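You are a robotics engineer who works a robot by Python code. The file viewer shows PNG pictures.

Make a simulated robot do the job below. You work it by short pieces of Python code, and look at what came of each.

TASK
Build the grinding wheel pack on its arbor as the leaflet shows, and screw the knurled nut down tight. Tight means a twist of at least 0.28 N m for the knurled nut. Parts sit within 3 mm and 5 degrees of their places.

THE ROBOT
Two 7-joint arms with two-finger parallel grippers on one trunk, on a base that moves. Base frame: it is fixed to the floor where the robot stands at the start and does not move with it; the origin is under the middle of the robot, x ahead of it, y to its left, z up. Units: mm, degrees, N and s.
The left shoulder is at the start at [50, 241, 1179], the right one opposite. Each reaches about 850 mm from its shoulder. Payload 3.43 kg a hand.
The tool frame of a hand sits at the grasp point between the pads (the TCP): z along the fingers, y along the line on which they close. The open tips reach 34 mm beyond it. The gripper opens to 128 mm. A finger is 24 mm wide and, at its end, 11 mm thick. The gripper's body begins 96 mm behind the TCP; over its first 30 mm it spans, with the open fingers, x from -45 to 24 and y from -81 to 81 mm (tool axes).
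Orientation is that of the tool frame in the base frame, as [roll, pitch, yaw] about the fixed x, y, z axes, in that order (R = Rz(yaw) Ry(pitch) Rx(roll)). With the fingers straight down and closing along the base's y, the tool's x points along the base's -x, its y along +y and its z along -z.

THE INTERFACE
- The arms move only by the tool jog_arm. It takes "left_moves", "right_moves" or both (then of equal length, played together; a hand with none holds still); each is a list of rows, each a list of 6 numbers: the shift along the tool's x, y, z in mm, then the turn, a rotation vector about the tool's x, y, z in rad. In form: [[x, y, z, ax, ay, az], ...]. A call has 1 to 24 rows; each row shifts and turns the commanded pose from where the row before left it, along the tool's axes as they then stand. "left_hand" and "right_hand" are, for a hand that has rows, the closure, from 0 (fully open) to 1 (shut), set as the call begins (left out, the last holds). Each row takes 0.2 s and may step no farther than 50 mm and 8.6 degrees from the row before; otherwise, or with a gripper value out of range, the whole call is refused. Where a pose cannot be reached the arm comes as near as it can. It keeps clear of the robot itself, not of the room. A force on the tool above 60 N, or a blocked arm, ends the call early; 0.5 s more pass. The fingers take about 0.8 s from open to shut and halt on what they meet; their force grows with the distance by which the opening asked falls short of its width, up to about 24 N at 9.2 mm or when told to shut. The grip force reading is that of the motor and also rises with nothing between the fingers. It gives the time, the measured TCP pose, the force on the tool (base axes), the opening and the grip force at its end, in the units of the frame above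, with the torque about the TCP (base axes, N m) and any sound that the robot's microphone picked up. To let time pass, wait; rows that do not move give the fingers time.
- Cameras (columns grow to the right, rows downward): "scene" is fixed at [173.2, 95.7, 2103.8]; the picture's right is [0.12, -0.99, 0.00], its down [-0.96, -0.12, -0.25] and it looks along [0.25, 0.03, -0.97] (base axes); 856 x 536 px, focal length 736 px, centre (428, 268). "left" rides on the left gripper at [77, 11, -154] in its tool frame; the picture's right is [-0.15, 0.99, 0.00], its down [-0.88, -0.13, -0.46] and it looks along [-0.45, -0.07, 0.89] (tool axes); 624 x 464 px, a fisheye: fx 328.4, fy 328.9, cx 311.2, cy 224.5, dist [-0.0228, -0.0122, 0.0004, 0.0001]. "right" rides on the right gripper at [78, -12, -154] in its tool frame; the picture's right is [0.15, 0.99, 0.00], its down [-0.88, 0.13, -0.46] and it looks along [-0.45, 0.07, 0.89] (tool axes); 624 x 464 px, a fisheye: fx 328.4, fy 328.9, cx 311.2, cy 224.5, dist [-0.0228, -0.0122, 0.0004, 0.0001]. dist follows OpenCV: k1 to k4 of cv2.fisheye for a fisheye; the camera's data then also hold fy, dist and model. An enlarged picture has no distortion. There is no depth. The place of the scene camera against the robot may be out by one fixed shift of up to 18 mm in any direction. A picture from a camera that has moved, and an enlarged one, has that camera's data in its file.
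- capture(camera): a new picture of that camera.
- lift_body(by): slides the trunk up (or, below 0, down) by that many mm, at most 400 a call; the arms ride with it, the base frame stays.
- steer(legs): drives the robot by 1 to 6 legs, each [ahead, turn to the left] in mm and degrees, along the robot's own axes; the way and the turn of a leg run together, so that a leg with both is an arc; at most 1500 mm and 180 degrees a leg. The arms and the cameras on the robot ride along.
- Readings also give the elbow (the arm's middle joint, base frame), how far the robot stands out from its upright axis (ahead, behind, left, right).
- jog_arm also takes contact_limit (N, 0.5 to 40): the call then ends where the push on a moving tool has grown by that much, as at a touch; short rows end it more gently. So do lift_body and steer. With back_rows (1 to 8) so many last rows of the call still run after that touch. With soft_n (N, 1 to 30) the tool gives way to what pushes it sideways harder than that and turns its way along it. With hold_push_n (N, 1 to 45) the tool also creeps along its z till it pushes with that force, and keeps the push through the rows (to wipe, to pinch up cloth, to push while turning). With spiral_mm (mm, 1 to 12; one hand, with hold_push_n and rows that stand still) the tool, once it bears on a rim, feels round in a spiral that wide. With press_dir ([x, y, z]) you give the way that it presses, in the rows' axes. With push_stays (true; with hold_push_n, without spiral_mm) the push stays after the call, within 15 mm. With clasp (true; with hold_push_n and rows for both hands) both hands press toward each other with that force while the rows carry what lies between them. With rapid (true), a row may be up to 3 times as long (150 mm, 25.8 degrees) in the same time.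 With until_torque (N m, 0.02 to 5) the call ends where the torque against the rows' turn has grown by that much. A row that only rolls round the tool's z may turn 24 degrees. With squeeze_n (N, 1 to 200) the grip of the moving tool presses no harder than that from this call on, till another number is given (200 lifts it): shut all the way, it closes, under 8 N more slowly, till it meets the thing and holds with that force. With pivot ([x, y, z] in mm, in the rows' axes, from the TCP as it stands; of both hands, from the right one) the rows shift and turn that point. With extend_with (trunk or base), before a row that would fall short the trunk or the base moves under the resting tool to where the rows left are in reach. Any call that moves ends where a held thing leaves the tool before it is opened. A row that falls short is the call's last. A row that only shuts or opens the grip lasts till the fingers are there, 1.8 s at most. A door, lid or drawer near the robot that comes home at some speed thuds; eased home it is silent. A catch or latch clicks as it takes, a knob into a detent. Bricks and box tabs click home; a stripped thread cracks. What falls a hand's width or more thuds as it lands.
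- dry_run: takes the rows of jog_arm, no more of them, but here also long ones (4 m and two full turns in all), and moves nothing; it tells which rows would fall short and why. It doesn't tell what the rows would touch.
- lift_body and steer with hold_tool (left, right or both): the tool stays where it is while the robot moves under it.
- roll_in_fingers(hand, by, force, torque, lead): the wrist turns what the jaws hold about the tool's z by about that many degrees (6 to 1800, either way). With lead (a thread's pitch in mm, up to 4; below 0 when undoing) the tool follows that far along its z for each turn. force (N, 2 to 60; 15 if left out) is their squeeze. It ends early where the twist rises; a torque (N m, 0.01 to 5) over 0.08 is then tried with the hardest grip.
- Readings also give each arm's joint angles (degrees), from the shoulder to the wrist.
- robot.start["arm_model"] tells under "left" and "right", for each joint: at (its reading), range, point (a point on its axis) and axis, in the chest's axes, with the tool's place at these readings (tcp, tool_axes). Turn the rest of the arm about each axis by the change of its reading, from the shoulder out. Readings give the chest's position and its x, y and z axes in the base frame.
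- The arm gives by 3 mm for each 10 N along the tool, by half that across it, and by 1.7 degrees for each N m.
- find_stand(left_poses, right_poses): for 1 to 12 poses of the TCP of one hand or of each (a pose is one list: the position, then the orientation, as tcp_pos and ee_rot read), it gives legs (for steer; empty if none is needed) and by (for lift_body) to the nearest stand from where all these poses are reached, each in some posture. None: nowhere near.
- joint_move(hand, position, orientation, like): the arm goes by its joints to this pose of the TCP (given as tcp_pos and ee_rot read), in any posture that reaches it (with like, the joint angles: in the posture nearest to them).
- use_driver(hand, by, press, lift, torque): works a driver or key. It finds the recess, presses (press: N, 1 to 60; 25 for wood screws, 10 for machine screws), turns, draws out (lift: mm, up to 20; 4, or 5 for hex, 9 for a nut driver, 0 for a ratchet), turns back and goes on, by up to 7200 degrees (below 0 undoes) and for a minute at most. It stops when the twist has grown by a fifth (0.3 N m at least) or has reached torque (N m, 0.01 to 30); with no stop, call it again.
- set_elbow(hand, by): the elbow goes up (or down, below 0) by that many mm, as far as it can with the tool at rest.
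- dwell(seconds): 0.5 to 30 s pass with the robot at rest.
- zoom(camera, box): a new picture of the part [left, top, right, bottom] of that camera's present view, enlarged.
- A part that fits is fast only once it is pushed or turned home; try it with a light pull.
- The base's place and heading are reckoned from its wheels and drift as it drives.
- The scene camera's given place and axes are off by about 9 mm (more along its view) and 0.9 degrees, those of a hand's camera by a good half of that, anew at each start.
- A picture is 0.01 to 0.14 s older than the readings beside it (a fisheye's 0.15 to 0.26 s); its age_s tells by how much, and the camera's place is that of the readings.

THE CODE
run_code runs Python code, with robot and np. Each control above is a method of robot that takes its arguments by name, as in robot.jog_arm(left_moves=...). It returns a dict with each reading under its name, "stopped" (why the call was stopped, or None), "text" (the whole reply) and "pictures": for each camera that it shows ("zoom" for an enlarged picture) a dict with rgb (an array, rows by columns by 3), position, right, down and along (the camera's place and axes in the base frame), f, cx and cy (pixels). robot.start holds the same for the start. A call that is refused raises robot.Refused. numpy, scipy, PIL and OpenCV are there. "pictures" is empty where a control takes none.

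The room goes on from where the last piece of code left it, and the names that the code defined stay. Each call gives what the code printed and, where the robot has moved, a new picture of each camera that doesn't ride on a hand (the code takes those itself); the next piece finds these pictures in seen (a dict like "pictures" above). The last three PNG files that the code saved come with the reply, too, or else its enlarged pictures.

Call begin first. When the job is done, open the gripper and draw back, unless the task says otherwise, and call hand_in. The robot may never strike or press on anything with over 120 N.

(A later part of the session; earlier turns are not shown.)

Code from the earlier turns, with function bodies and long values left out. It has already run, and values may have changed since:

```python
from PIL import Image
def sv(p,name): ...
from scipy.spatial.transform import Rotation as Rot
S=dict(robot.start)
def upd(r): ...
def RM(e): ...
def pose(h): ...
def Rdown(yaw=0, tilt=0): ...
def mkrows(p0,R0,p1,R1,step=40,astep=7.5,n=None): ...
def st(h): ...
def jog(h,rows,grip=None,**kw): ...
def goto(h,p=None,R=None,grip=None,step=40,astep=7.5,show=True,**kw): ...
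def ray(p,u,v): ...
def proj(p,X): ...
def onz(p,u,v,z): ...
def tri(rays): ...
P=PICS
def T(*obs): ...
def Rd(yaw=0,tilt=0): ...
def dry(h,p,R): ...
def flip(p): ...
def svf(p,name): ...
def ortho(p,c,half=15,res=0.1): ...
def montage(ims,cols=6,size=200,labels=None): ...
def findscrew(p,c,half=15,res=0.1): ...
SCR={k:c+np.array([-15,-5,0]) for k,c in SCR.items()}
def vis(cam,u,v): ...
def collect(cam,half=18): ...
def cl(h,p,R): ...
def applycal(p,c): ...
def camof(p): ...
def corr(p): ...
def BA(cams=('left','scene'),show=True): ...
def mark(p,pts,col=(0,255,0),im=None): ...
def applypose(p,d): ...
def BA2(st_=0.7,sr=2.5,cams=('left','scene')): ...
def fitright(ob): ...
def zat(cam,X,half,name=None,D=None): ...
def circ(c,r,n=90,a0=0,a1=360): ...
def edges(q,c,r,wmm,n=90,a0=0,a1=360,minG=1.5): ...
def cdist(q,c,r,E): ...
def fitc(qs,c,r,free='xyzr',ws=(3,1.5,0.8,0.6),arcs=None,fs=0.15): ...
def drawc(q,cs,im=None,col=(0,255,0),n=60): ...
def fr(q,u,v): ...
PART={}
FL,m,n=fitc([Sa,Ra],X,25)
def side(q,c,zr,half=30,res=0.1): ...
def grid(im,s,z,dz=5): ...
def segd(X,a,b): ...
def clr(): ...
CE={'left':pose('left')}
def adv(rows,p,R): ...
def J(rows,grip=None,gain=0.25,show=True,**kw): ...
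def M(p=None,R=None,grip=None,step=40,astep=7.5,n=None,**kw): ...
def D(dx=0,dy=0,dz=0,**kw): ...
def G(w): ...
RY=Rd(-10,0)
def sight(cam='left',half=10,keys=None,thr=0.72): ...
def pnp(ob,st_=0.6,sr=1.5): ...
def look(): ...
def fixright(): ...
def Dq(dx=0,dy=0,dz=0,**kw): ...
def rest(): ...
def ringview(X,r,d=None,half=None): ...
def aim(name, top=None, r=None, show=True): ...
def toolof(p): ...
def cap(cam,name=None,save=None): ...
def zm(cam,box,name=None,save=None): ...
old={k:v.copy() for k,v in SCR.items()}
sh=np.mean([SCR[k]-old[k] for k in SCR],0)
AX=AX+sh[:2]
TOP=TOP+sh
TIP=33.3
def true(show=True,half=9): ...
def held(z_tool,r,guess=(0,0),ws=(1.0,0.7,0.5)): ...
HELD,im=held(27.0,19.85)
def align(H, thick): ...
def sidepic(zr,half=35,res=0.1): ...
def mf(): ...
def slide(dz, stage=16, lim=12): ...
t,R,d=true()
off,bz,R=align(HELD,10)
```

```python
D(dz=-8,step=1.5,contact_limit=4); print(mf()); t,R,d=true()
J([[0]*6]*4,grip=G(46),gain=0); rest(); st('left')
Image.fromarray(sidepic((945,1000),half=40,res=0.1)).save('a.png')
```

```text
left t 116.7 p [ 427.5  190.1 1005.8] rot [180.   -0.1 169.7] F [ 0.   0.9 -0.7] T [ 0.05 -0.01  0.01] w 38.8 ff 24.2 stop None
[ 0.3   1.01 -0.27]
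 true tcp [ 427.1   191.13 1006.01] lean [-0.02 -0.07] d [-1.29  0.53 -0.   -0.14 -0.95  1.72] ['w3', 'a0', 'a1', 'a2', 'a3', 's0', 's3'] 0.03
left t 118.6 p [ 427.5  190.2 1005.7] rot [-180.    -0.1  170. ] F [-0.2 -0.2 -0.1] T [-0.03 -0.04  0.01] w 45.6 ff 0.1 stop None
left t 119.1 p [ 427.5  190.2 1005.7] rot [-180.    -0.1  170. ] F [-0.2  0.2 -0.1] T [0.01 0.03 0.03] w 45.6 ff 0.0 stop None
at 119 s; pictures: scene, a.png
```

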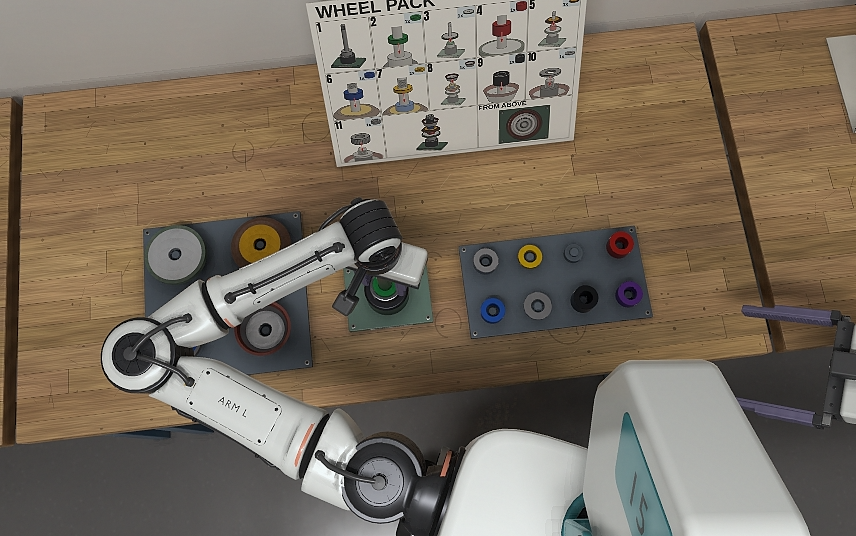

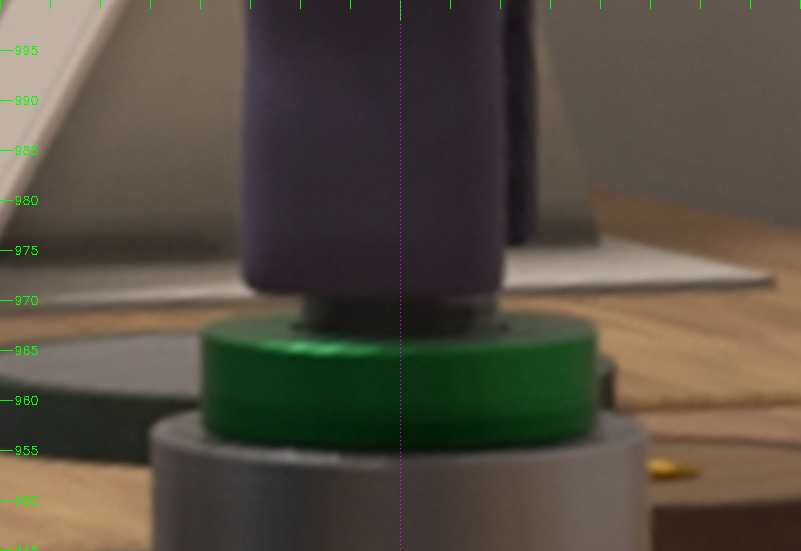

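```python
def up_off(z=1152,w=70):
    p=CE['left'][0]; M([p[0],p[1],z],grip=G(w),step=20,gain=0.25)
up_off(); clr()
w=PART['flat']
M([435,330,1150],RY,step=30); clr()
M([w[0],w[1],1040],RY,grip=G(122),step=30); clr()
M([w[0],w[1],985],RY,step=20); clr()
def aim(name,r=None,show=True,ws=(2.0,1.0,0.6),depth=3):
    rest(); t,R,d=true(show=False); x=PART[name].copy()
    if r: x[3]=r
    q=ringview(x[:3],x[3],d); f,m,n=fitc([q],x[:3],x[3],free='xyr',ws=ws)
    gp=t+R[:,2]*((f[2]-depth-t[2])/R[2,2]); off=f[:2]-gp[:2]
    if show: print(' tips z',round(t[2]-TIP,2),'ring',f,'med',round(m,2),'off',off,'lean',np.degrees(R[:2,2]),'d',d[:3])
    return off,t[2]-TIP,drawc(q,[f])
off,tz,im=aim('flat'); Image.fromarray(im).save('a.png'); sv(cap('left'),'b.png')
```

```text
left t 121.2 p [ 427.6  190.  1151.8] rot [-180.    -0.1  170. ] F [-0.3 -0.3  0. ] T [ 0.01  0.   -0.04] w 69.9 ff 0.1 stop None
 elbow [ 276.2  417.6 1257.4] forearm-arbor 261 joints [111.1, 79.1, -78.2, 122.5, 112.6, -114.5, 50.7] trunk [-391.0, 10.0]
left t 122.5 p [ 433.4  255.7 1152. ] rot [-179.9   -0.1  170. ] F [-0.5 -0.4  0.5] T [ 0.03 -0.01  0.01] w 69.9 ff 0.0 stop None
  >> ['left hand out of reach, approached as far as the arm can: row 3 (row 3: joint 1, 6 at its end (1 is at the shoulder); short by 16.0 mm and 0.0 degrees)']
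 elbow [ 231.7  434.2 1252.8] forearm-arbor 281 joints [149.7, 87.9, -118.8, 118.5, 107.9, -115.7, 36.0] trunk [-395.0, 6.0]
left t 123.6 p [ 433.2  255.7 1152.1] rot [-180.    -0.1  170. ] F [ 0.3  0.  -0.8] T [-0.02 -0.01  0.02] w 121.4 ff 0.0 stop None
  >> ['left hand out of reach, approached as far as the arm can: row 1 (row 1: joint 6 at its end (1 is at the shoulder); short by 28.0 mm and 0.0 degrees)']
 elbow [ 231.7  434.2 1252.8] forearm-arbor 281 joints [149.6, 87.9, -118.7, 118.6, 107.8, -115.8, 36.1] trunk [-403.0, -2.0]
left t 123.9 p [ 433.2  255.7 1152.1] rot [-180.    -0.1  170. ] F [-0.6  0.2 -0.9] T [ 0.   -0.01  0.01] w 121.4 ff 0.0 stop None
  >> ['left hand out of reach, approached as far as the arm can: row 1 (row 1: joint 6 at its end (1 is at the shoulder); short by 19.0 mm and 0.0 degrees)']
 elbow [ 231.7  434.2 1252.8] forearm-arbor 281 joints [149.6, 87.9, -118.7, 118.6, 107.8, -115.8, 36.1] trunk [-403.0, -2.0]
 tips z 1118.54 ring [445.16 544.98 925.31  43.83] med 0.02 off [ 13.02 289.09] lean [-0.11 -0.18] d [ 0.2   1.58 -0.42]
at 124 s; pictures: scene, a.png, b.png
```

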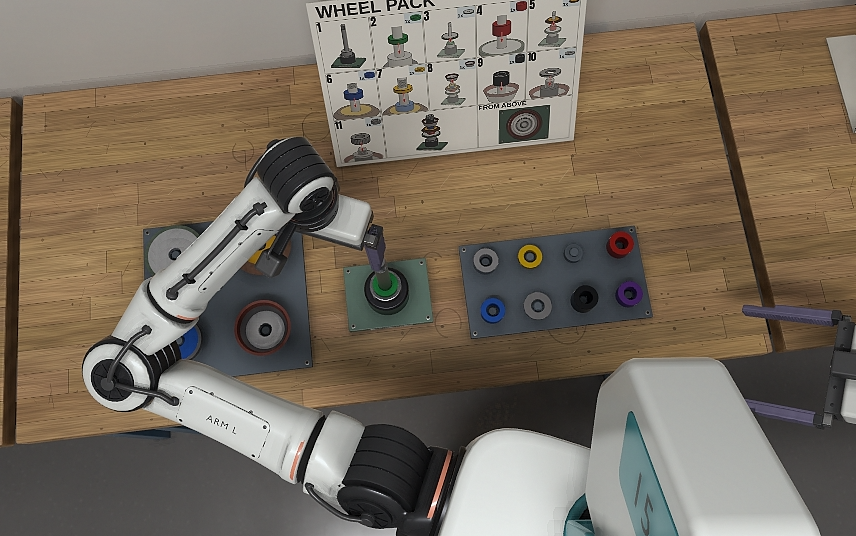

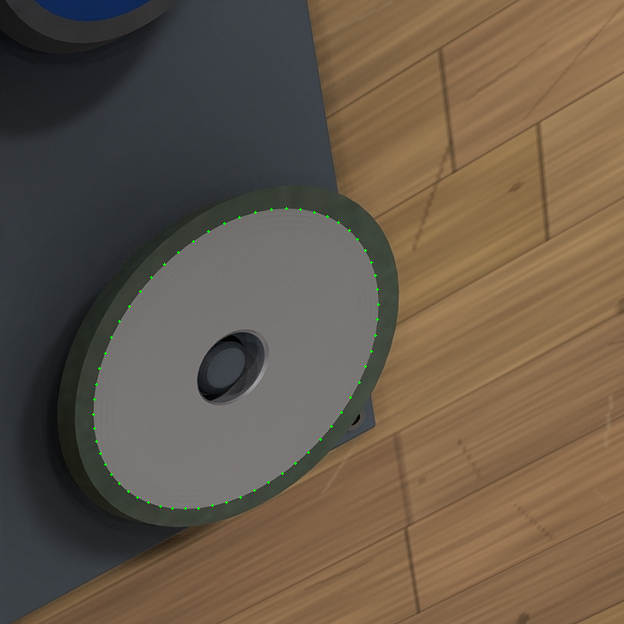

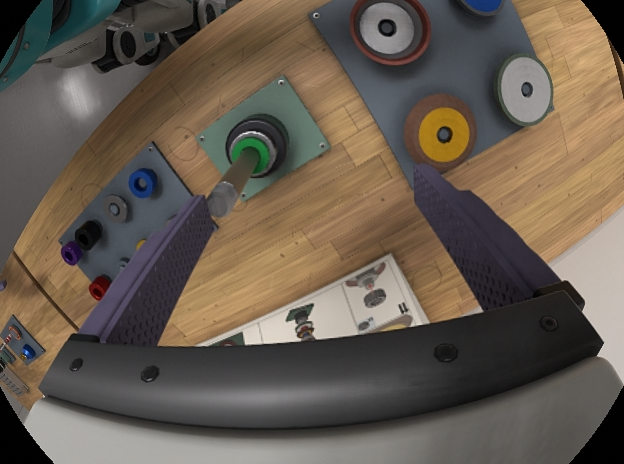

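```python
_J=J
def J(rows,grip=None,gain=0.25,show=True,**kw):
    r=_J(rows,grip,gain,show,**kw)
    if 'out of reach' in r['text']:
        CE['left']=pose('left'); raise RuntimeError('fell short')
    return r
def lean(a,az,R=None):
    R=RY if R is None else R; az=np.radians(az)
    return Rot.from_rotvec(np.radians(a)*np.array([np.sin(az),-np.cos(az),0])).as_matrix()@R
print(lean(15,0)[:,2])
def dryp(way):
    p0,R0=CE['left']; rows=[]
    for p,R in way:
        p=np.array(p,float); rows+=mkrows(p0,R0,p,R,step=45,astep=10); p0,R0=p,R
    print(len(rows),robot.dry_run(left_moves=rows)['text'])
CE['left']=pose('left')
for a,az in((12,-20),(15,0),(20,0)):
    dryp([([433,260,1152],lean(a,az)),([440,350,1140],lean(a,az)),([445,450,1080],lean(a,az+20)),([445,545,1000],RY),([445,545,950],RY)])
```

```text
[ 0.26  0.   -0.97]
13 left hand would fall short: row 1 (row 1: joint 1, 6 at its end (1 is at the shoulder); short by 3.0 mm and 3.0 degrees; another posture of the arm reaches the last pose; with extend_with the robot looks for a place from which the rows are in reach)
13 left hand would fall short: row 1 (row 1: joint 1, 6 at its end (1 is at the shoulder); short by 3.0 mm and 4.0 degrees; another posture of the arm reaches the last pose; with extend_with the robot looks for a place from which the rows are in reach)
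14 left hand would fall short: row 1 (row 1: joint 1, 6 at its end (1 is at the shoulder); short by 2.0 mm and 3.0 degrees; another posture of the arm reaches the last pose; with extend_with the robot looks for a place from which the rows are in reach)
at 124 s; pictures: scene
```

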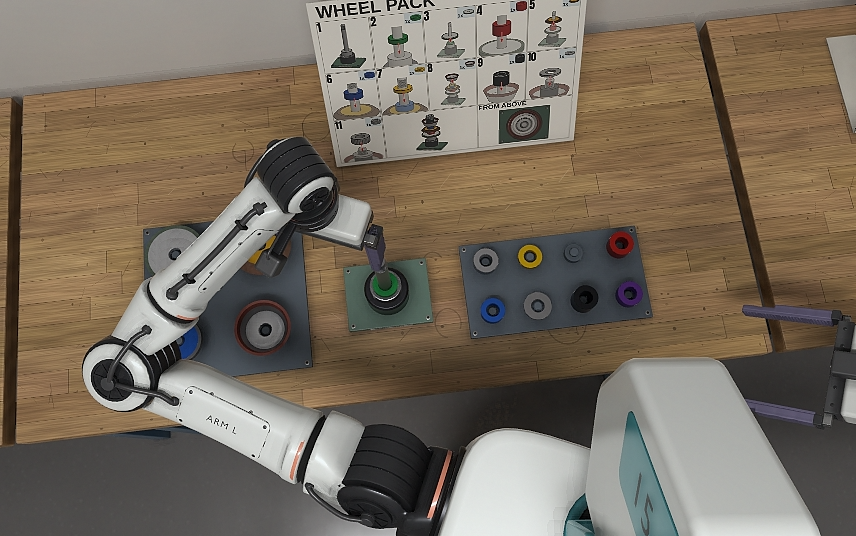

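```python
print([onz(corr(P['S0']),u,v,884) for u,v in((338,165),(574,142))])
dryp([([470,215,1146],RY),([505,215,1140],RY),([510,280,1085],RY),([490,400,1040],RY),([445,545,1000],RY),([445,545,950],RY)])
dryp([([440,275,1120],RY),([445,350,1070],RY),([445,545,1000],RY),([445,545,950],RY)])
```

```text
[array([648.93, 310.46, 884.  ]), array([742.38, -97.53, 884.  ])]
14 every row is in reach
11 every row is in reach
at 124 s; pictures: scene
```

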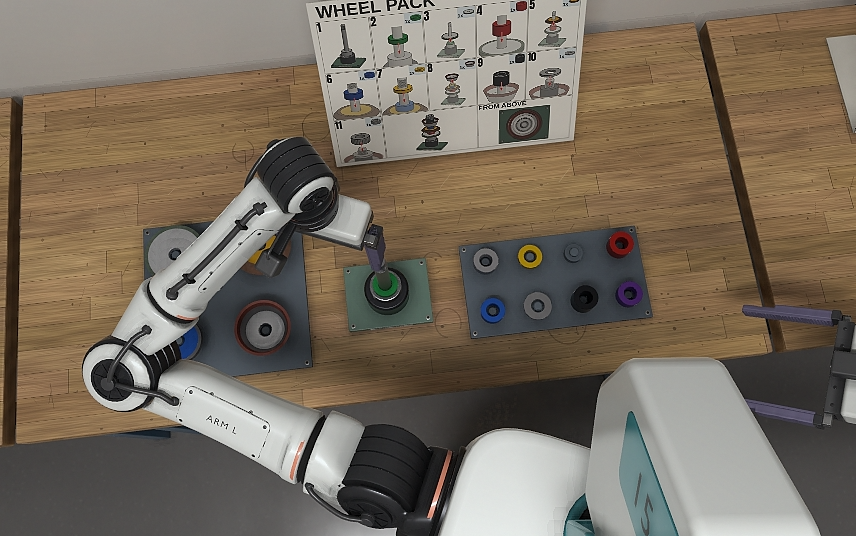

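```python
M([470,215,1146],RY,grip=G(60),step=20); clr()
M([505,215,1140],RY,step=20); clr()
M([510,280,1085],RY,step=25); clr()
M([490,400,1040],RY,step=30); clr()
M([w[0],w[1],1000],RY,grip=G(122),step=30); clr()
M([w[0],w[1],975],RY,step=10); clr()
off,tz,im=aim('flat'); Image.fromarray(im).save('a.png'); sv(cap('left'),'b.png')
```

```text
left t 126.5 p [ 469.1  215.5 1145. ] rot [-179.8    0.   170.1] F [-0.5  0.1 -0.1] T [-0.02 -0.01 -0.03] w 59.7 ff 0.0 stop None
 elbow [ 264.7  418.9 1294.1] forearm-arbor 271 joints [143.3, 77.7, -120.0, 114.9, 109.3, -105.6, 38.8] trunk [-403.0, -2.0]
left t 128.0 p [ 505.9  214.8 1138.4] rot [-179.8    0.   170.1] F [-0.4 -0.5 -0.3] T [-0.01 -0.02 -0.01] w 59.7 ff 0.1 stop None
 elbow [ 285.7  408.8 1299.4] forearm-arbor 266 joints [139.0, 73.0, -119.5, 107.2, 108.1, -102.8, 34.5] trunk [-395.0, 6.0]
left t 129.1 p [ 507.9  280.7 1082.5] rot [-179.9   -0.1  170.1] F [ 0.1  0.1 -0.6] T [-0.02  0.   -0.01] w 59.7 ff 0.0 stop None
 elbow [ 253.4  425.4 1253.6] forearm-arbor 240 joints [135.6, 83.2, -121.2, 106.0, 98.9, -102.3, 24.2] trunk [-391.0, 10.0]
left t 130.5 p [ 489.8  401.3 1041. ] rot [-179.9    0.   170.1] F [-0.6  0.  -1.2] T [ 0.03  0.02 -0.02] w 59.7 ff 0.1 stop None
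 elbow [ 202.   441.4 1199. ] forearm-arbor 272 joints [132.3, 97.0, -117.3, 96.8, 87.0, -105.3, 2.3] trunk [-391.0, 10.0]
left t 132.2 p [ 444.2  546.8 1002.4] rot [-179.7    0.   170. ] F [-0.4  0.2  0. ] T [-0.03 -0.02  0.01] w 122.3 ff 0.0 stop None
 elbow [ 169.   443.4 1174.5] forearm-arbor 344 joints [128.4, 104.4, -111.5, 75.4, 77.4, -103.1, -26.9] trunk [-391.0, 10.0]
left t 133.1 p [444.2 546.7 975.1] rot [-179.8   -0.1  170. ] F [0.5 0.3 0.3] T [ 0.    0.   -0.03] w 122.3 ff 0.1 stop None
 elbow [ 163.8  441.8 1167.6] forearm-arbor 340 joints [130.6, 105.7, -117.3, 76.0, 77.1, -99.4, -26.5] trunk [-391.0, 10.0]
 tips z 942.84 ring [445.18 545.36 925.31  43.88] med 0.03 off [ 1.52 -0.34] lean [-0.16 -0.15] d [-0.48 -1.21 -0.47]
at 134 s; pictures: scene, a.png, b.png
```

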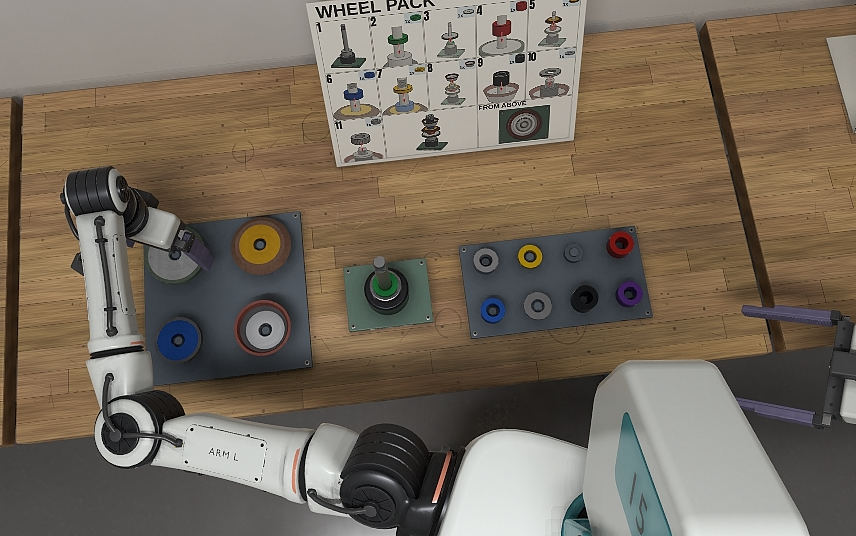

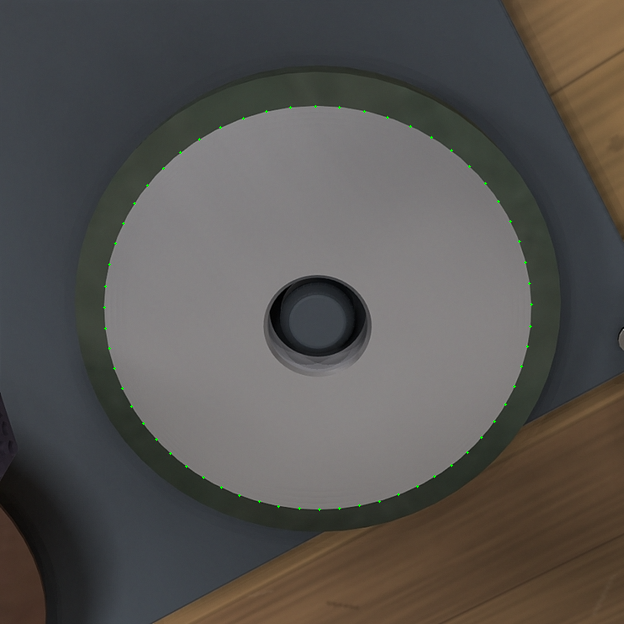

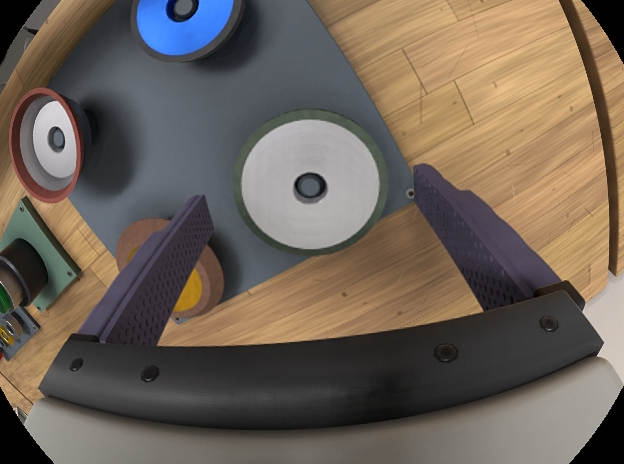

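```python
def pick(name,overlap,r=None,sq=24):
    top=PART[name][2]
    off,tz,im=aim(name,r)
    if tz-top>9: D(off[0],off[1],top+6-tz,step=4,show=False); off,tz,im=aim(name,r)
    assert np.linalg.norm(off)<5
    r_=D(off[0],off[1],top-overlap-tz,step=3,contact_limit=6); assert not r_['stopped']
    for i in range(3):
        off,tz,im=aim(name,r)
        if np.linalg.norm(off)<0.5 and abs(top-overlap-tz)<0.6: break
        D(off[0]*0.9,off[1]*0.9,(top-overlap-tz)*0.9,show=False)
    J([[0]*6]*4,grip=1,squeeze_n=sq,gain=0,show=False); J([[0]*6]*3,gain=0)
    off,tz,im=aim(name,r); print(mf())
    return TIP-(top-tz)
zt=pick('flat',6.7)
D(dz=12,step=3); D(dz=30,step=10); print(mf(),zt)
HELD,im=held(zt,43.9); Image.fromarray(im).save('a.png')
```

```text
tips z 942.82 ring [445.18 545.35 925.31  43.87] med 0.03 off [ 1.47 -0.33] lean [-0.14 -0.18] d [-0.47 -1.21 -0.49]
 tips z 931.1 ring [444.87 545.28 925.31  43.85] med 0.03 off [-1.22 -0.69] lean [-0.2  -0.17] d [-0.56 -0.03 -0.65]
left t 136.9 p [447.6 546.1 950.1] rot [-179.8   -0.1  170. ] F [-0.4 -0.1 -0.1] T [-0.03 -0.02 -0.01] w 122.3 ff 0.1 stop None
 tips z 917.43 ring [445.52 545.02 925.31  43.79] med 0.03 off [-0.29 -0.12] lean [-0.13 -0.19] d [-0.54 -0.66  0.31]
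 tips z 918.51 ring [445.22 545.06 925.31  43.78] med 0.03 off [-0.41  0.88] lean [-0.1 -0.2] d [-0.52 -0.91  0.43]
 tips z 918.53 ring [445.23 545.12 925.31  43.8 ] med 0.03 off [0.23 0.38] lean [-0.12 -0.2 ] d [ 0.23 -0.82  0.81]
left t 141.5 p [445.4 544.3 952.2] rot [179.8  -0.2 170.1] F [ 0.4 -0.5  0.7] T [ 0.07 -0.03  0.01] w 99.6 ff 23.8 stop None
 tips z 918.94 ring [445.32 544.77 925.31  43.87] med 0.03 off [ 0.18 -0.09] lean [-0.13  0.2 ] d [-1.06 -0.13 -0.22]
[-0.2  -0.14  0.09]
left t 143.6 p [446.5 545.9 964.3] rot [179.9  -0.2 170.1] F [ 0.3  0.7 -1.7] T [-0.01  0.   -0.02] w 99.6 ff 23.5 stop None
left t 144.5 p [446.1 545.6 994.5] rot [179.9  -0.2 170.1] F [-0.3  0.  -2.4] T [0.   0.04 0.01] w 99.6 ff 23.6 stop None
[-0.13 -0.06 -2.2 ] 26.934508140074215
 held [-0.21 -0.04 26.93] r 43.89 med 0.05 [90]
at 145 s; pictures: scene, a.png
```

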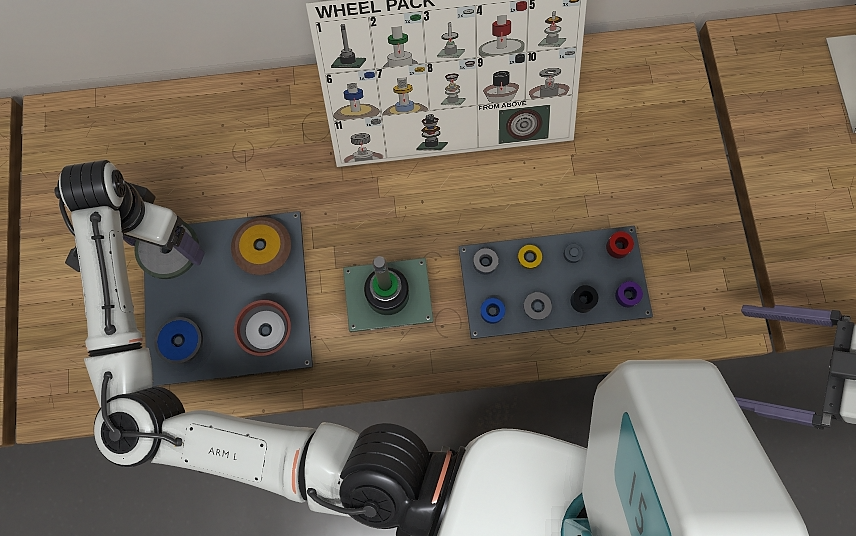

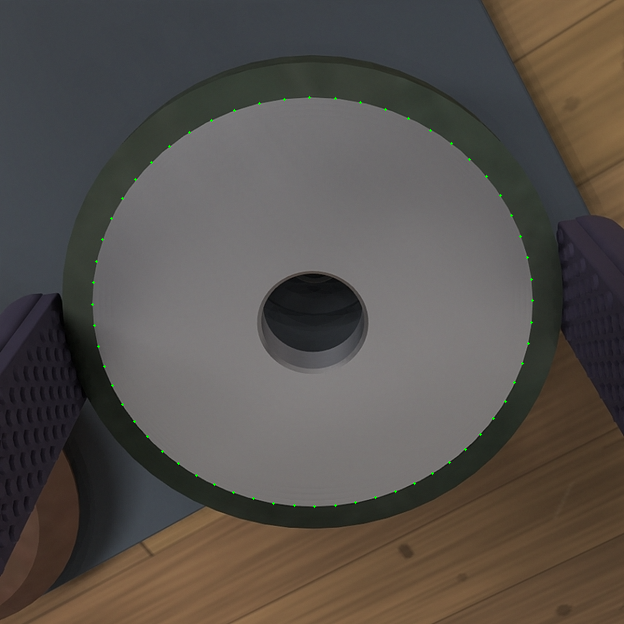

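```python
def from_left():
    p=CE['left'][0]
    M([p[0],p[1],1020],RY,step=15,show=False)
    M([490,400,1045],RY,step=20,show=False)
    M([515,285,1085],RY,step=20,show=False); clr()
    M([520,230,1147],RY,step=15,show=False); clr()
    rest(); t,R,d=true(); assert t[2]>1143
    M([470,205,1147],RY,step=15,show=False)
    M([AX[0],AX[1],1147],RY,step=12); clr(); rest()
from_left()
HELD,im=held(zt,43.9,HELD[:2]); off,bz,R=align(HELD,10)
Image.fromarray(sidepic((1080,1135),half=60,res=0.13)).save('a.png'); sv(cap('left'),'b.png')
```

```text
elbow [ 263.4  426.6 1250.9] forearm-arbor 244 joints [125.3, 82.9, -110.6, 103.9, 97.5, -102.9, 22.8] trunk [-391.0, 10.0]
 elbow [ 297.9  404.5 1284.5] forearm-arbor 267 joints [127.5, 73.2, -105.3, 102.4, 104.9, -107.7, 31.8] trunk [-395.0, 6.0]
 true tcp [ 519.32  230.55 1146.72] lean [ 0.22 -0.04] d [ 0.02 -0.4   0.07  1.59  0.3   1.91] ['w2', 'w3', 'a1', 'a2', 's0', 's1', 's2', 's3'] 0.08
left t 154.3 p [ 429.2  191.1 1145.1] rot [180.    0.1 170. ] F [ 0.2  0.7 -1.9] T [-0.05  0.01 -0.03] w 99.6 ff 24.2 stop None
 elbow [ 267.5  421.5 1268.9] forearm-arbor 262 joints [130.3, 79.7, -100.1, 123.4, 112.9, -110.3, 48.9] trunk [-395.0, 6.0]
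 held [-0.3  -0.04 26.93] r 43.96 med 0.05 [90]
 part bottom [ 428.25  192.06 1108.7 ] off [-0.6  -0.61] lean [ 0.2  -0.06]
at 155 s; pictures: scene, a.png, b.png
```

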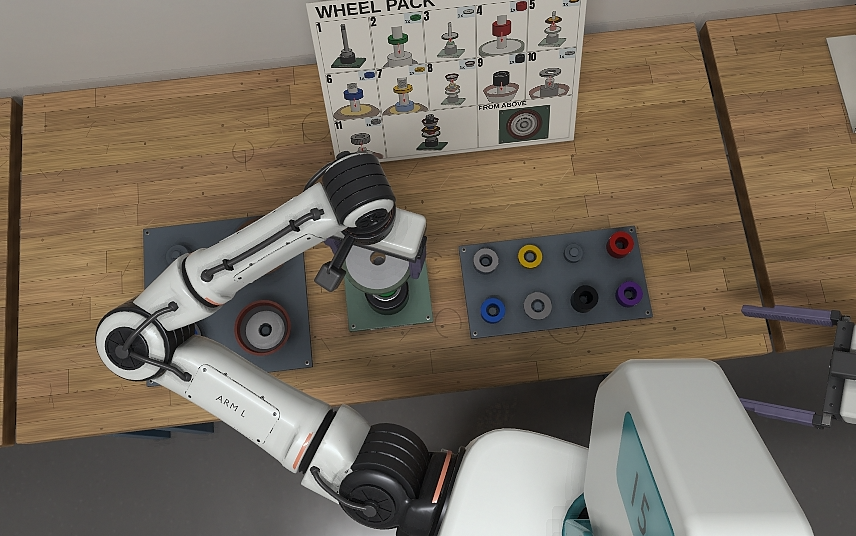

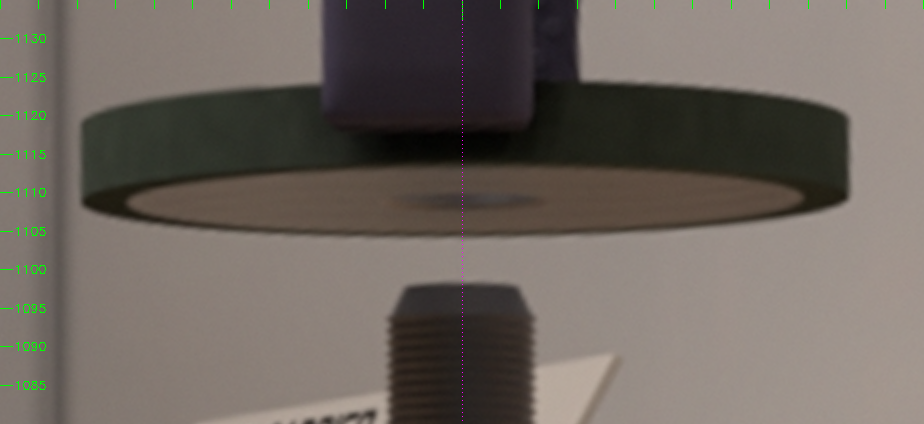

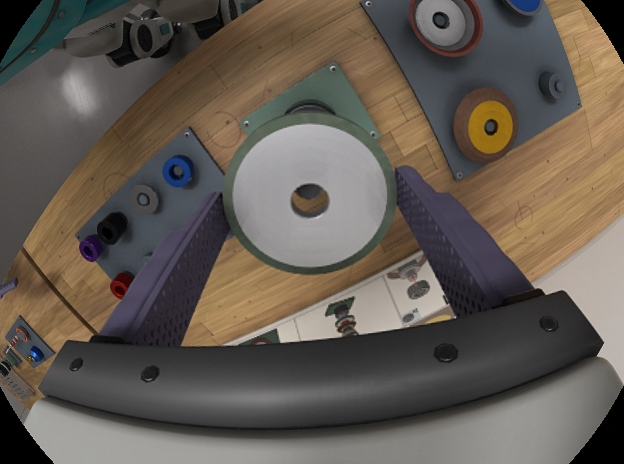

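```python
def thread_on(H,thick):
    off,bz,R=align(H,thick)
    D(off[0],off[1],1101.5-bz,step=3,show=False); rest(); off,bz,R=align(H,thick)
    for i in range(2):
        if np.linalg.norm(off)<0.45: break
        D(off[0]*0.9,off[1]*0.9,0,show=False); rest(); off,bz,R=align(H,thick)
    assert np.linalg.norm(off)<0.9
    r=D(dz=1086-bz,step=2,contact_limit=8); assert not r['stopped']
def seat(H,thick,zseat,above=4):
    rest(); off,bz,R=align(H,thick)
    ok=slide(bz-zseat-above); assert ok
    F=mf(); off,bz,R=align(H,thick); c=np.clip(F[:2]*0.17,-1.5,1.5)*(np.abs(F[:2])>1.0)
    r=D(c[0],c[1],zseat-bz-1.0,step=0.7,contact_limit=4); print(mf()); off,bz,R=align(H,thick)
    return bz
thread_on(HELD,10)
bz=seat(HELD,10,967.2)
Image.fromarray(sidepic((945,1000),half=60,res=0.13)).save('a.png')
```

```text
part bottom [ 428.25  192.06 1108.7 ] off [-0.6  -0.61] lean [ 0.2  -0.06]
 part bottom [ 427.78  190.73 1103.28] off [-0.13  0.71] lean [ 0.22 -0.04]
 part bottom [ 427.79  190.73 1103.39] off [-0.14  0.71] lean [ 0.22 -0.04]
 part bottom [ 426.61  191.93 1102.98] off [ 1.04 -0.49] lean [ 0.27 -0.04]
Traceback (most recent call last):
  File "code53", line 16, in <module>
    thread_on(HELD,10)
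    ~~~~~~~~~^^^^^^^^^
  File "code53", line 8, in thread_on
    assert np.linalg.norm(off)<0.9
           ^^^^^^^^^^^^^^^^^^^^^^^
AssertionError
at 158 s; pictures: scene, 796_zoom.png, 797_zoom.png, 798_zoom.png
```

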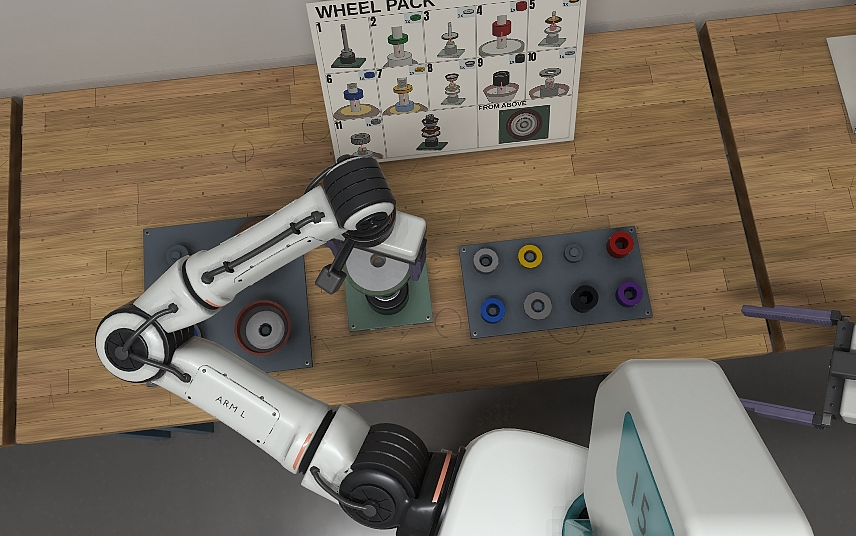

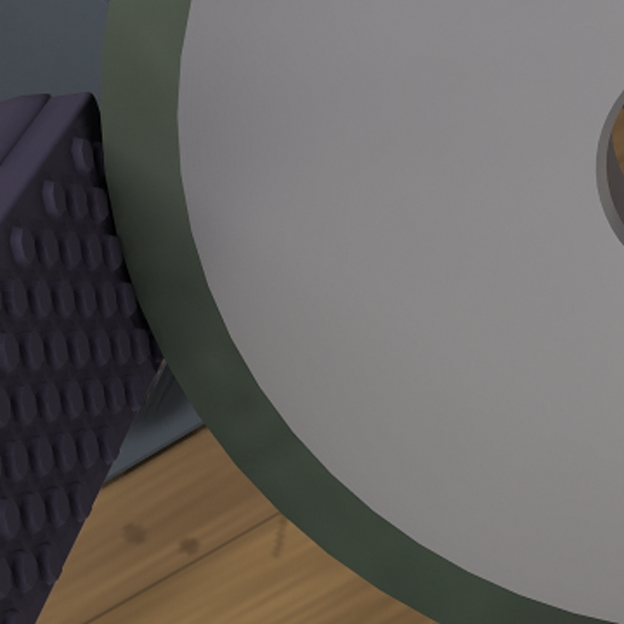

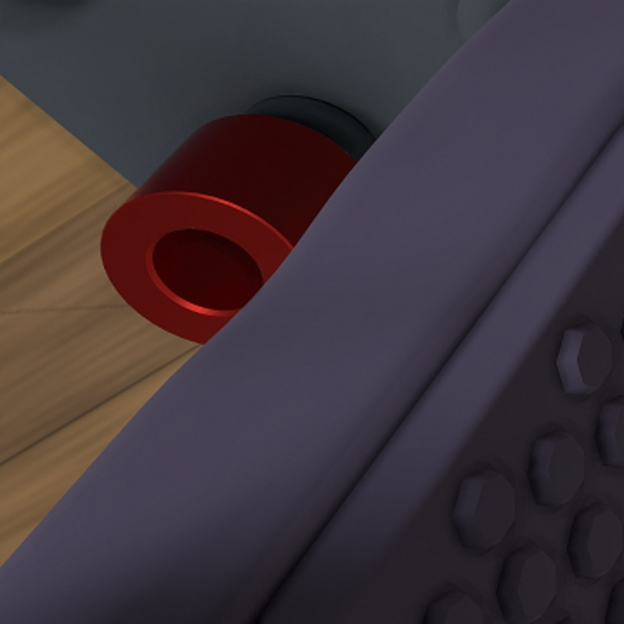

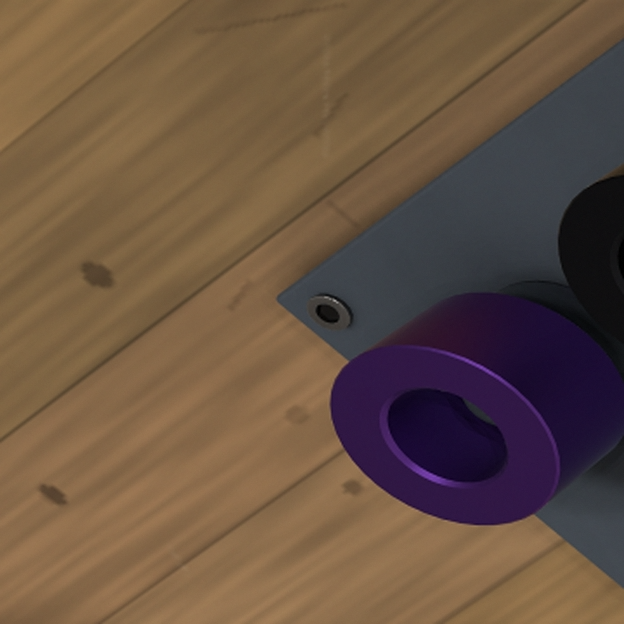

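```python
def thread_on(H,thick):
    off,bz,R=align(H,thick)
    if bz>1104.5: D(off[0],off[1],1102-bz,step=3,show=False); rest(); off,bz,R=align(H,thick)
    for i in range(2):
        if np.linalg.norm(off)<1.2: break
        D(off[0]*0.9,off[1]*0.9,0,show=False); rest(); off,bz,R=align(H,thick)
    assert np.linalg.norm(off)<1.6
    D(off[0]*0.6,off[1]*0.6,-2,show=False,contact_limit=6)
    r=D(dz=1088-bz,step=2,contact_limit=8); assert not r['stopped']
thread_on(HELD,10)
bz=seat(HELD,10,967.2)
Image.fromarray(sidepic((945,1000),half=60,res=0.13)).save('a.png')
```

```text
part bottom [ 426.61  191.93 1102.98] off [ 1.04 -0.49] lean [ 0.27 -0.04]
left t 160.6 p [ 428.1  191.2 1122.5] rot [-179.9    0.4  170. ] F [ 1.8 -1.5 -1.8] T [-0.01 -0.08  0.  ] w 99.6 ff 24.1 stop None
 part bottom [ 427.25  191.35 1086.62] off [0.4 0.1] lean [ 0.33 -0.08]
  F before [ 2.67 -0.88 -1.55] -> z [426.9, 190.9, 1107.6] F [2.3, -0.3, -2.1] None
  F before [ 2.71 -0.53 -0.87] -> z [428.8, 192.0, 1090.8] F [1.0, -1.5, -1.1] None
  F before [ 0.74 -0.63 -2.21] -> z [428.8, 192.0, 1076.3] F [0.1, -0.2, -2.3] None
  F before [ 0.4  -0.35 -2.16] -> z [429.2, 192.3, 1059.1] F [-0.2, -0.5, -3.1] None
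  F before [-0.54 -0.94 -2.3 ] -> z [428.0, 191.5, 1044.0] F [0.5, -0.3, -0.2] None
  F before [-0.25 -0.34 -2.31] -> z [428.8, 191.6, 1027.9] F [-0.6, -0.5, -1.3] None
  F before [-0.9  -0.74 -1.79] -> z [428.6, 191.1, 1012.4] F [-0.8, -0.8, -2.0] None
  F before [-0.4  -0.34 -1.96] -> z [427.9, 192.0, 1008.3] F [0.3, -0.9, -1.9] None
 part bottom [428.03 191.6  970.79] off [-0.38 -0.15] lean [ 0.23 -0.07]
left t 177.1 p [ 428.8  191.6 1005. ] rot [-179.9    0.1  170. ] F [-0.9 -0.8 -2.4] T [-0.02  0.01  0.04] w 99.6 ff 23.5 stop stopped in row 7 (left hand): the force on the tool changed by as much as was asked; the commanded pose now lies on the row's line, as far along as the tool got
  >> ["stopped in row 7 (left hand): the force on the tool changed by as much as was asked; the commanded pose now lies on the row's line, as far along as the tool got"]
[-0.18 -0.38 -2.38]
 part bottom [427.76 191.75 967.69] off [-0.11 -0.31] lean [ 0.23 -0.08]
at 178 s; pictures: scene, a.png
```

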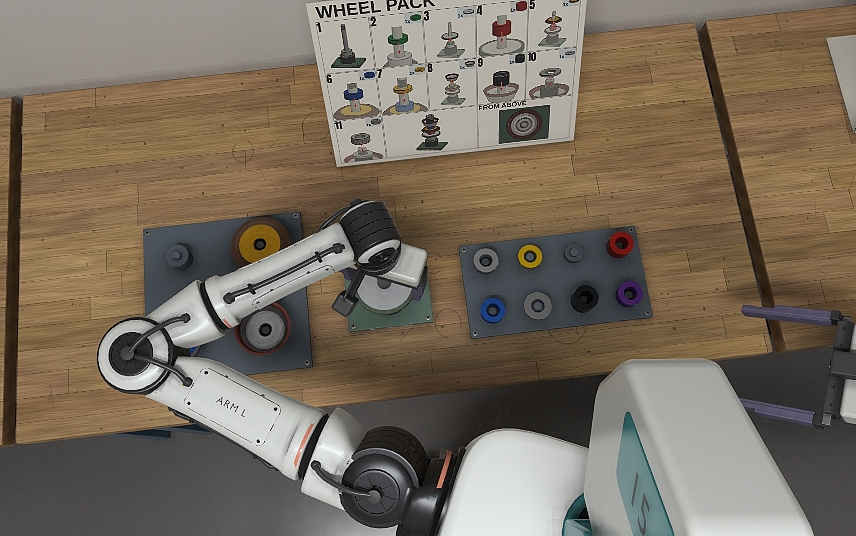

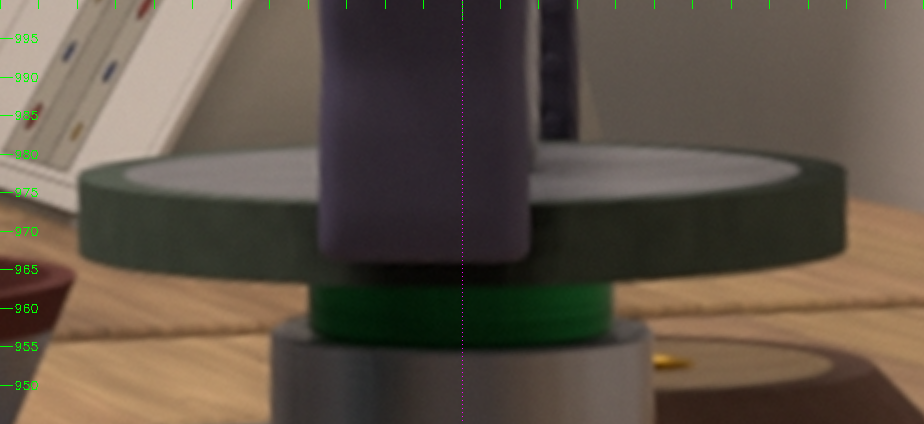

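```python
J([[0]*6]*4,grip=G(116),gain=0)
up_off(1147,116); clr()
Image.fromarray(sidepic((945,1000),half=60,res=0.13)).save('a.png')
def to_right(name,wd=58):
    x=PART[name]
    M([490,70,1147],RY,grip=G(wd),step=30,show=False)
    M([x[0],x[1],1050],RY,step=30,show=False); clr()
    M([x[0],x[1],x[2]+TIP+18],RY,step=15); clr()
to_right('red')
off,tz,im=aim('red'); Image.fromarray(im).save('b.png')
```

```text
left t 178.9 p [ 428.9  191.6 1005.1] rot [-179.9    0.1  170. ] F [-0.5  1.2 -0.8] T [0.   0.02 0.  ] w 115.4 ff 0.0 stop None
left t 181.1 p [ 430.3  190.8 1145.6] rot [-179.9    0.1  170. ] F [ 0.5  0.2 -0.4] T [-0.01 -0.01  0.01] w 115.4 ff 0.1 stop None
 elbow [ 269.4  419.2 1264.2] forearm-arbor 261 joints [123.2, 79.8, -92.6, 123.0, 112.2, -111.3, 49.0] trunk [-395.0, 6.0]
 elbow [ 446.3   96.6 1297.8] forearm-arbor 222 joints [105.0, 7.4, -101.6, 71.2, 107.3, -86.4, 63.4] trunk [-395.0, 6.0]
left t 186.5 p [ 549.8 -181.6  974.7] rot [179.8   0.1 170. ] F [ 0.   0.9 -0.1] T [-0.02  0.02  0.02] w 58.0 ff 0.1 stop None
 elbow [ 454.2   98.3 1258.8] forearm-arbor 188 joints [97.7, 7.9, -104.4, 73.2, 101.3, -79.8, 64.9] trunk [-395.0, 6.0]
 tips z 940.91 ring [ 552.56 -181.93  925.99   19.88] med 0.02 off [ 2.91 -0.96] lean [-0.09  0.17] d [-0.56  0.56 -0.01]
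at 187 s; pictures: scene, a.png, b.png
```

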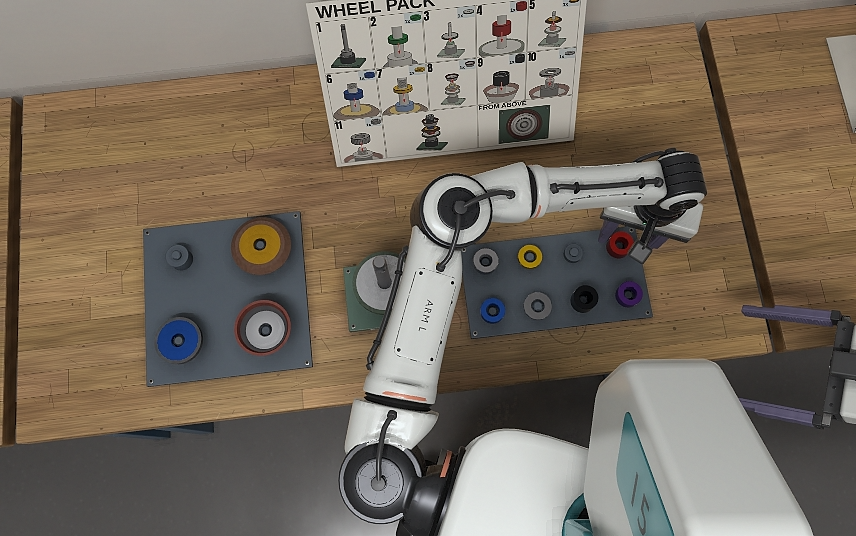

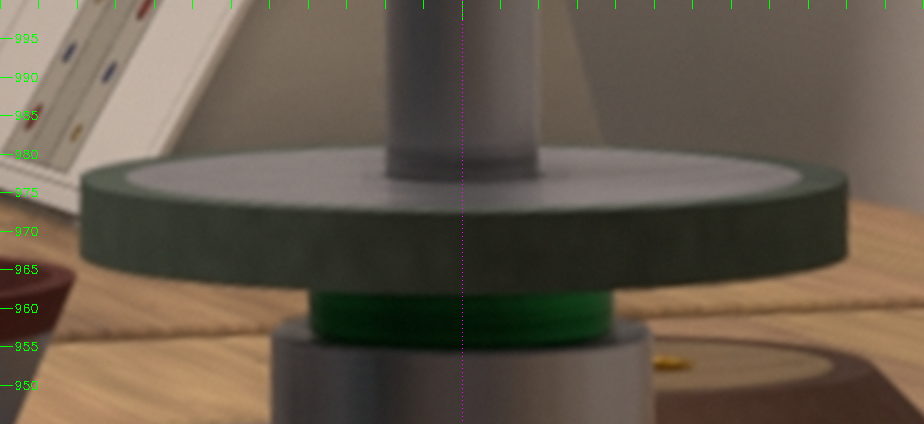

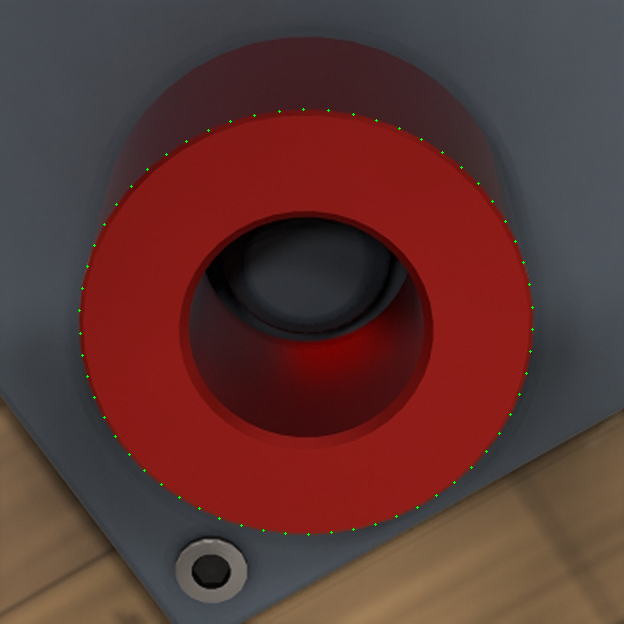

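```python
def pick(name,overlap,r=None,sq=24):
    top=PART[name][2]
    off,tz,im=aim(name,r)
    if tz-top>9: D(off[0],off[1],top+6-tz,step=4,show=False); off,tz,im=aim(name,r)
    assert np.linalg.norm(off)<5
    r_=D(off[0],off[1],top-overlap-tz,step=3,contact_limit=6); assert not r_['stopped']
    for i in range(3):
        off,tz,im=aim(name,r)
        if np.linalg.norm(off)<0.9 and abs(top-overlap-tz)<0.9: break
        D(off[0]*0.9,off[1]*0.9,(top-overlap-tz)*0.9,show=False)
    J([[0]*6]*4,grip=1,squeeze_n=sq,gain=0,show=False); J([[0]*6]*3,gain=0)
    off,tz,im=aim(name,r); print(mf())
    return TIP-(top-tz),off
def from_right(z=1148):
    p=CE['left'][0]
    M([p[0],p[1],1020],RY,step=15,show=False)
    M([max(p[0]-10,470),min(p[1]+60,60),z],RY,step=20,show=False); clr()
    rest(); t,R,d=true(); assert t[2]>z-4
    M([AX[0],AX[1],z],RY,step=18); clr(); rest()
zt,o=pick('red',20)
D(dz=12,step=3); print(mf(),zt)
from_right()
HELD,im=held(zt,19.85); off,bz,R=align(HELD,25)
Image.fromarray(sidepic((1080,1145),half=40,res=0.13)).save('a.png'); Image.fromarray(im).save('b.png')
```

```text
tips z 941.15 ring [ 552.59 -181.91  925.99   19.88] med 0.02 off [ 2.99 -0.87] lean [-0.09  0.17] d [-0.63  0.51  0.13]
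 tips z 933.09 ring [ 552.59 -181.93  925.99   19.88] med 0.02 off [-1.27 -0.42] lean [-0.12  0.19] d [0.09 0.46 0.63]
left t 191.4 p [ 552.7 -183.5  937.9] rot [179.8   0.  170. ] F [ 0.2  0.9 -0.3] T [0.02 0.02 0.  ] w 58.0 ff 0.1 stop None
 tips z 905.15 ring [ 552.59 -181.87  925.99   19.88] med 0.02 off [1.48 0.45] lean [-0.13  0.2 ] d [ 0.12 -0.06  0.12]
 tips z 906.41 ring [ 552.68 -181.86  925.99   19.92] med 0.02 off [-0.59  0.21] lean [-0.09  0.18] d [-0.55 -0.57 -0.38]
left t 195.0 p [ 555.2 -181.8  939.7] rot [179.8   0.1 170. ] F [-0.1 -0.2  0.4] T [-0.01  0.01 -0.01] w 39.1 ff 23.9 stop None
 tips z 906.98 ring [ 552.47 -181.14  925.99   19.86] med 0.04 off [-0.49  0.11] lean [-0.06  0.17] d [-0.81  0.55  0.23]
[-0.14 -0.3  -0.17]
left t 197.1 p [ 555.4 -182.4  951.6] rot [179.8   0.1 170. ] F [-0.8  0.8 -0.6] T [-0.03  0.    0.01] w 39.1 ff 24.4 stop None
[-0.35 -0.23 -0.44] 14.295393017204944
 elbow [ 431.6  152.8 1346. ] forearm-arbor 251 joints [115.3, 17.2, -97.5, 77.9, 113.4, -95.5, 61.8] trunk [-391.0, 10.0]
 true tcp [ 541.65 -123.04 1145.95] lean [-0.05  0.22] d [-0.23  0.29  1.12 -0.3   0.23  1.24] ['a2', 's1', 's2', 's3'] 0.08
left t 205.9 p [ 426.7  189.1 1148. ] rot [179.8   0.1 170. ] F [ 0.2  0.3 -1. ] T [ 0.   -0.02 -0.03] w 39.1 ff 23.6 stop None
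 elbow [ 272.8  417.5 1262.5] forearm-arbor 261 joints [125.3, 78.9, -93.2, 122.7, 113.7, -112.3, 49.9] trunk [-391.0, 10.0]
 held [ 0.48  0.07 14.3 ] r 19.87 med 0.03 [90]
 part bottom [ 425.76  190.99 1108.07] off [1.89 0.45] lean [0.01 0.21]
at 206 s; pictures: scene, a.png, b.png
```

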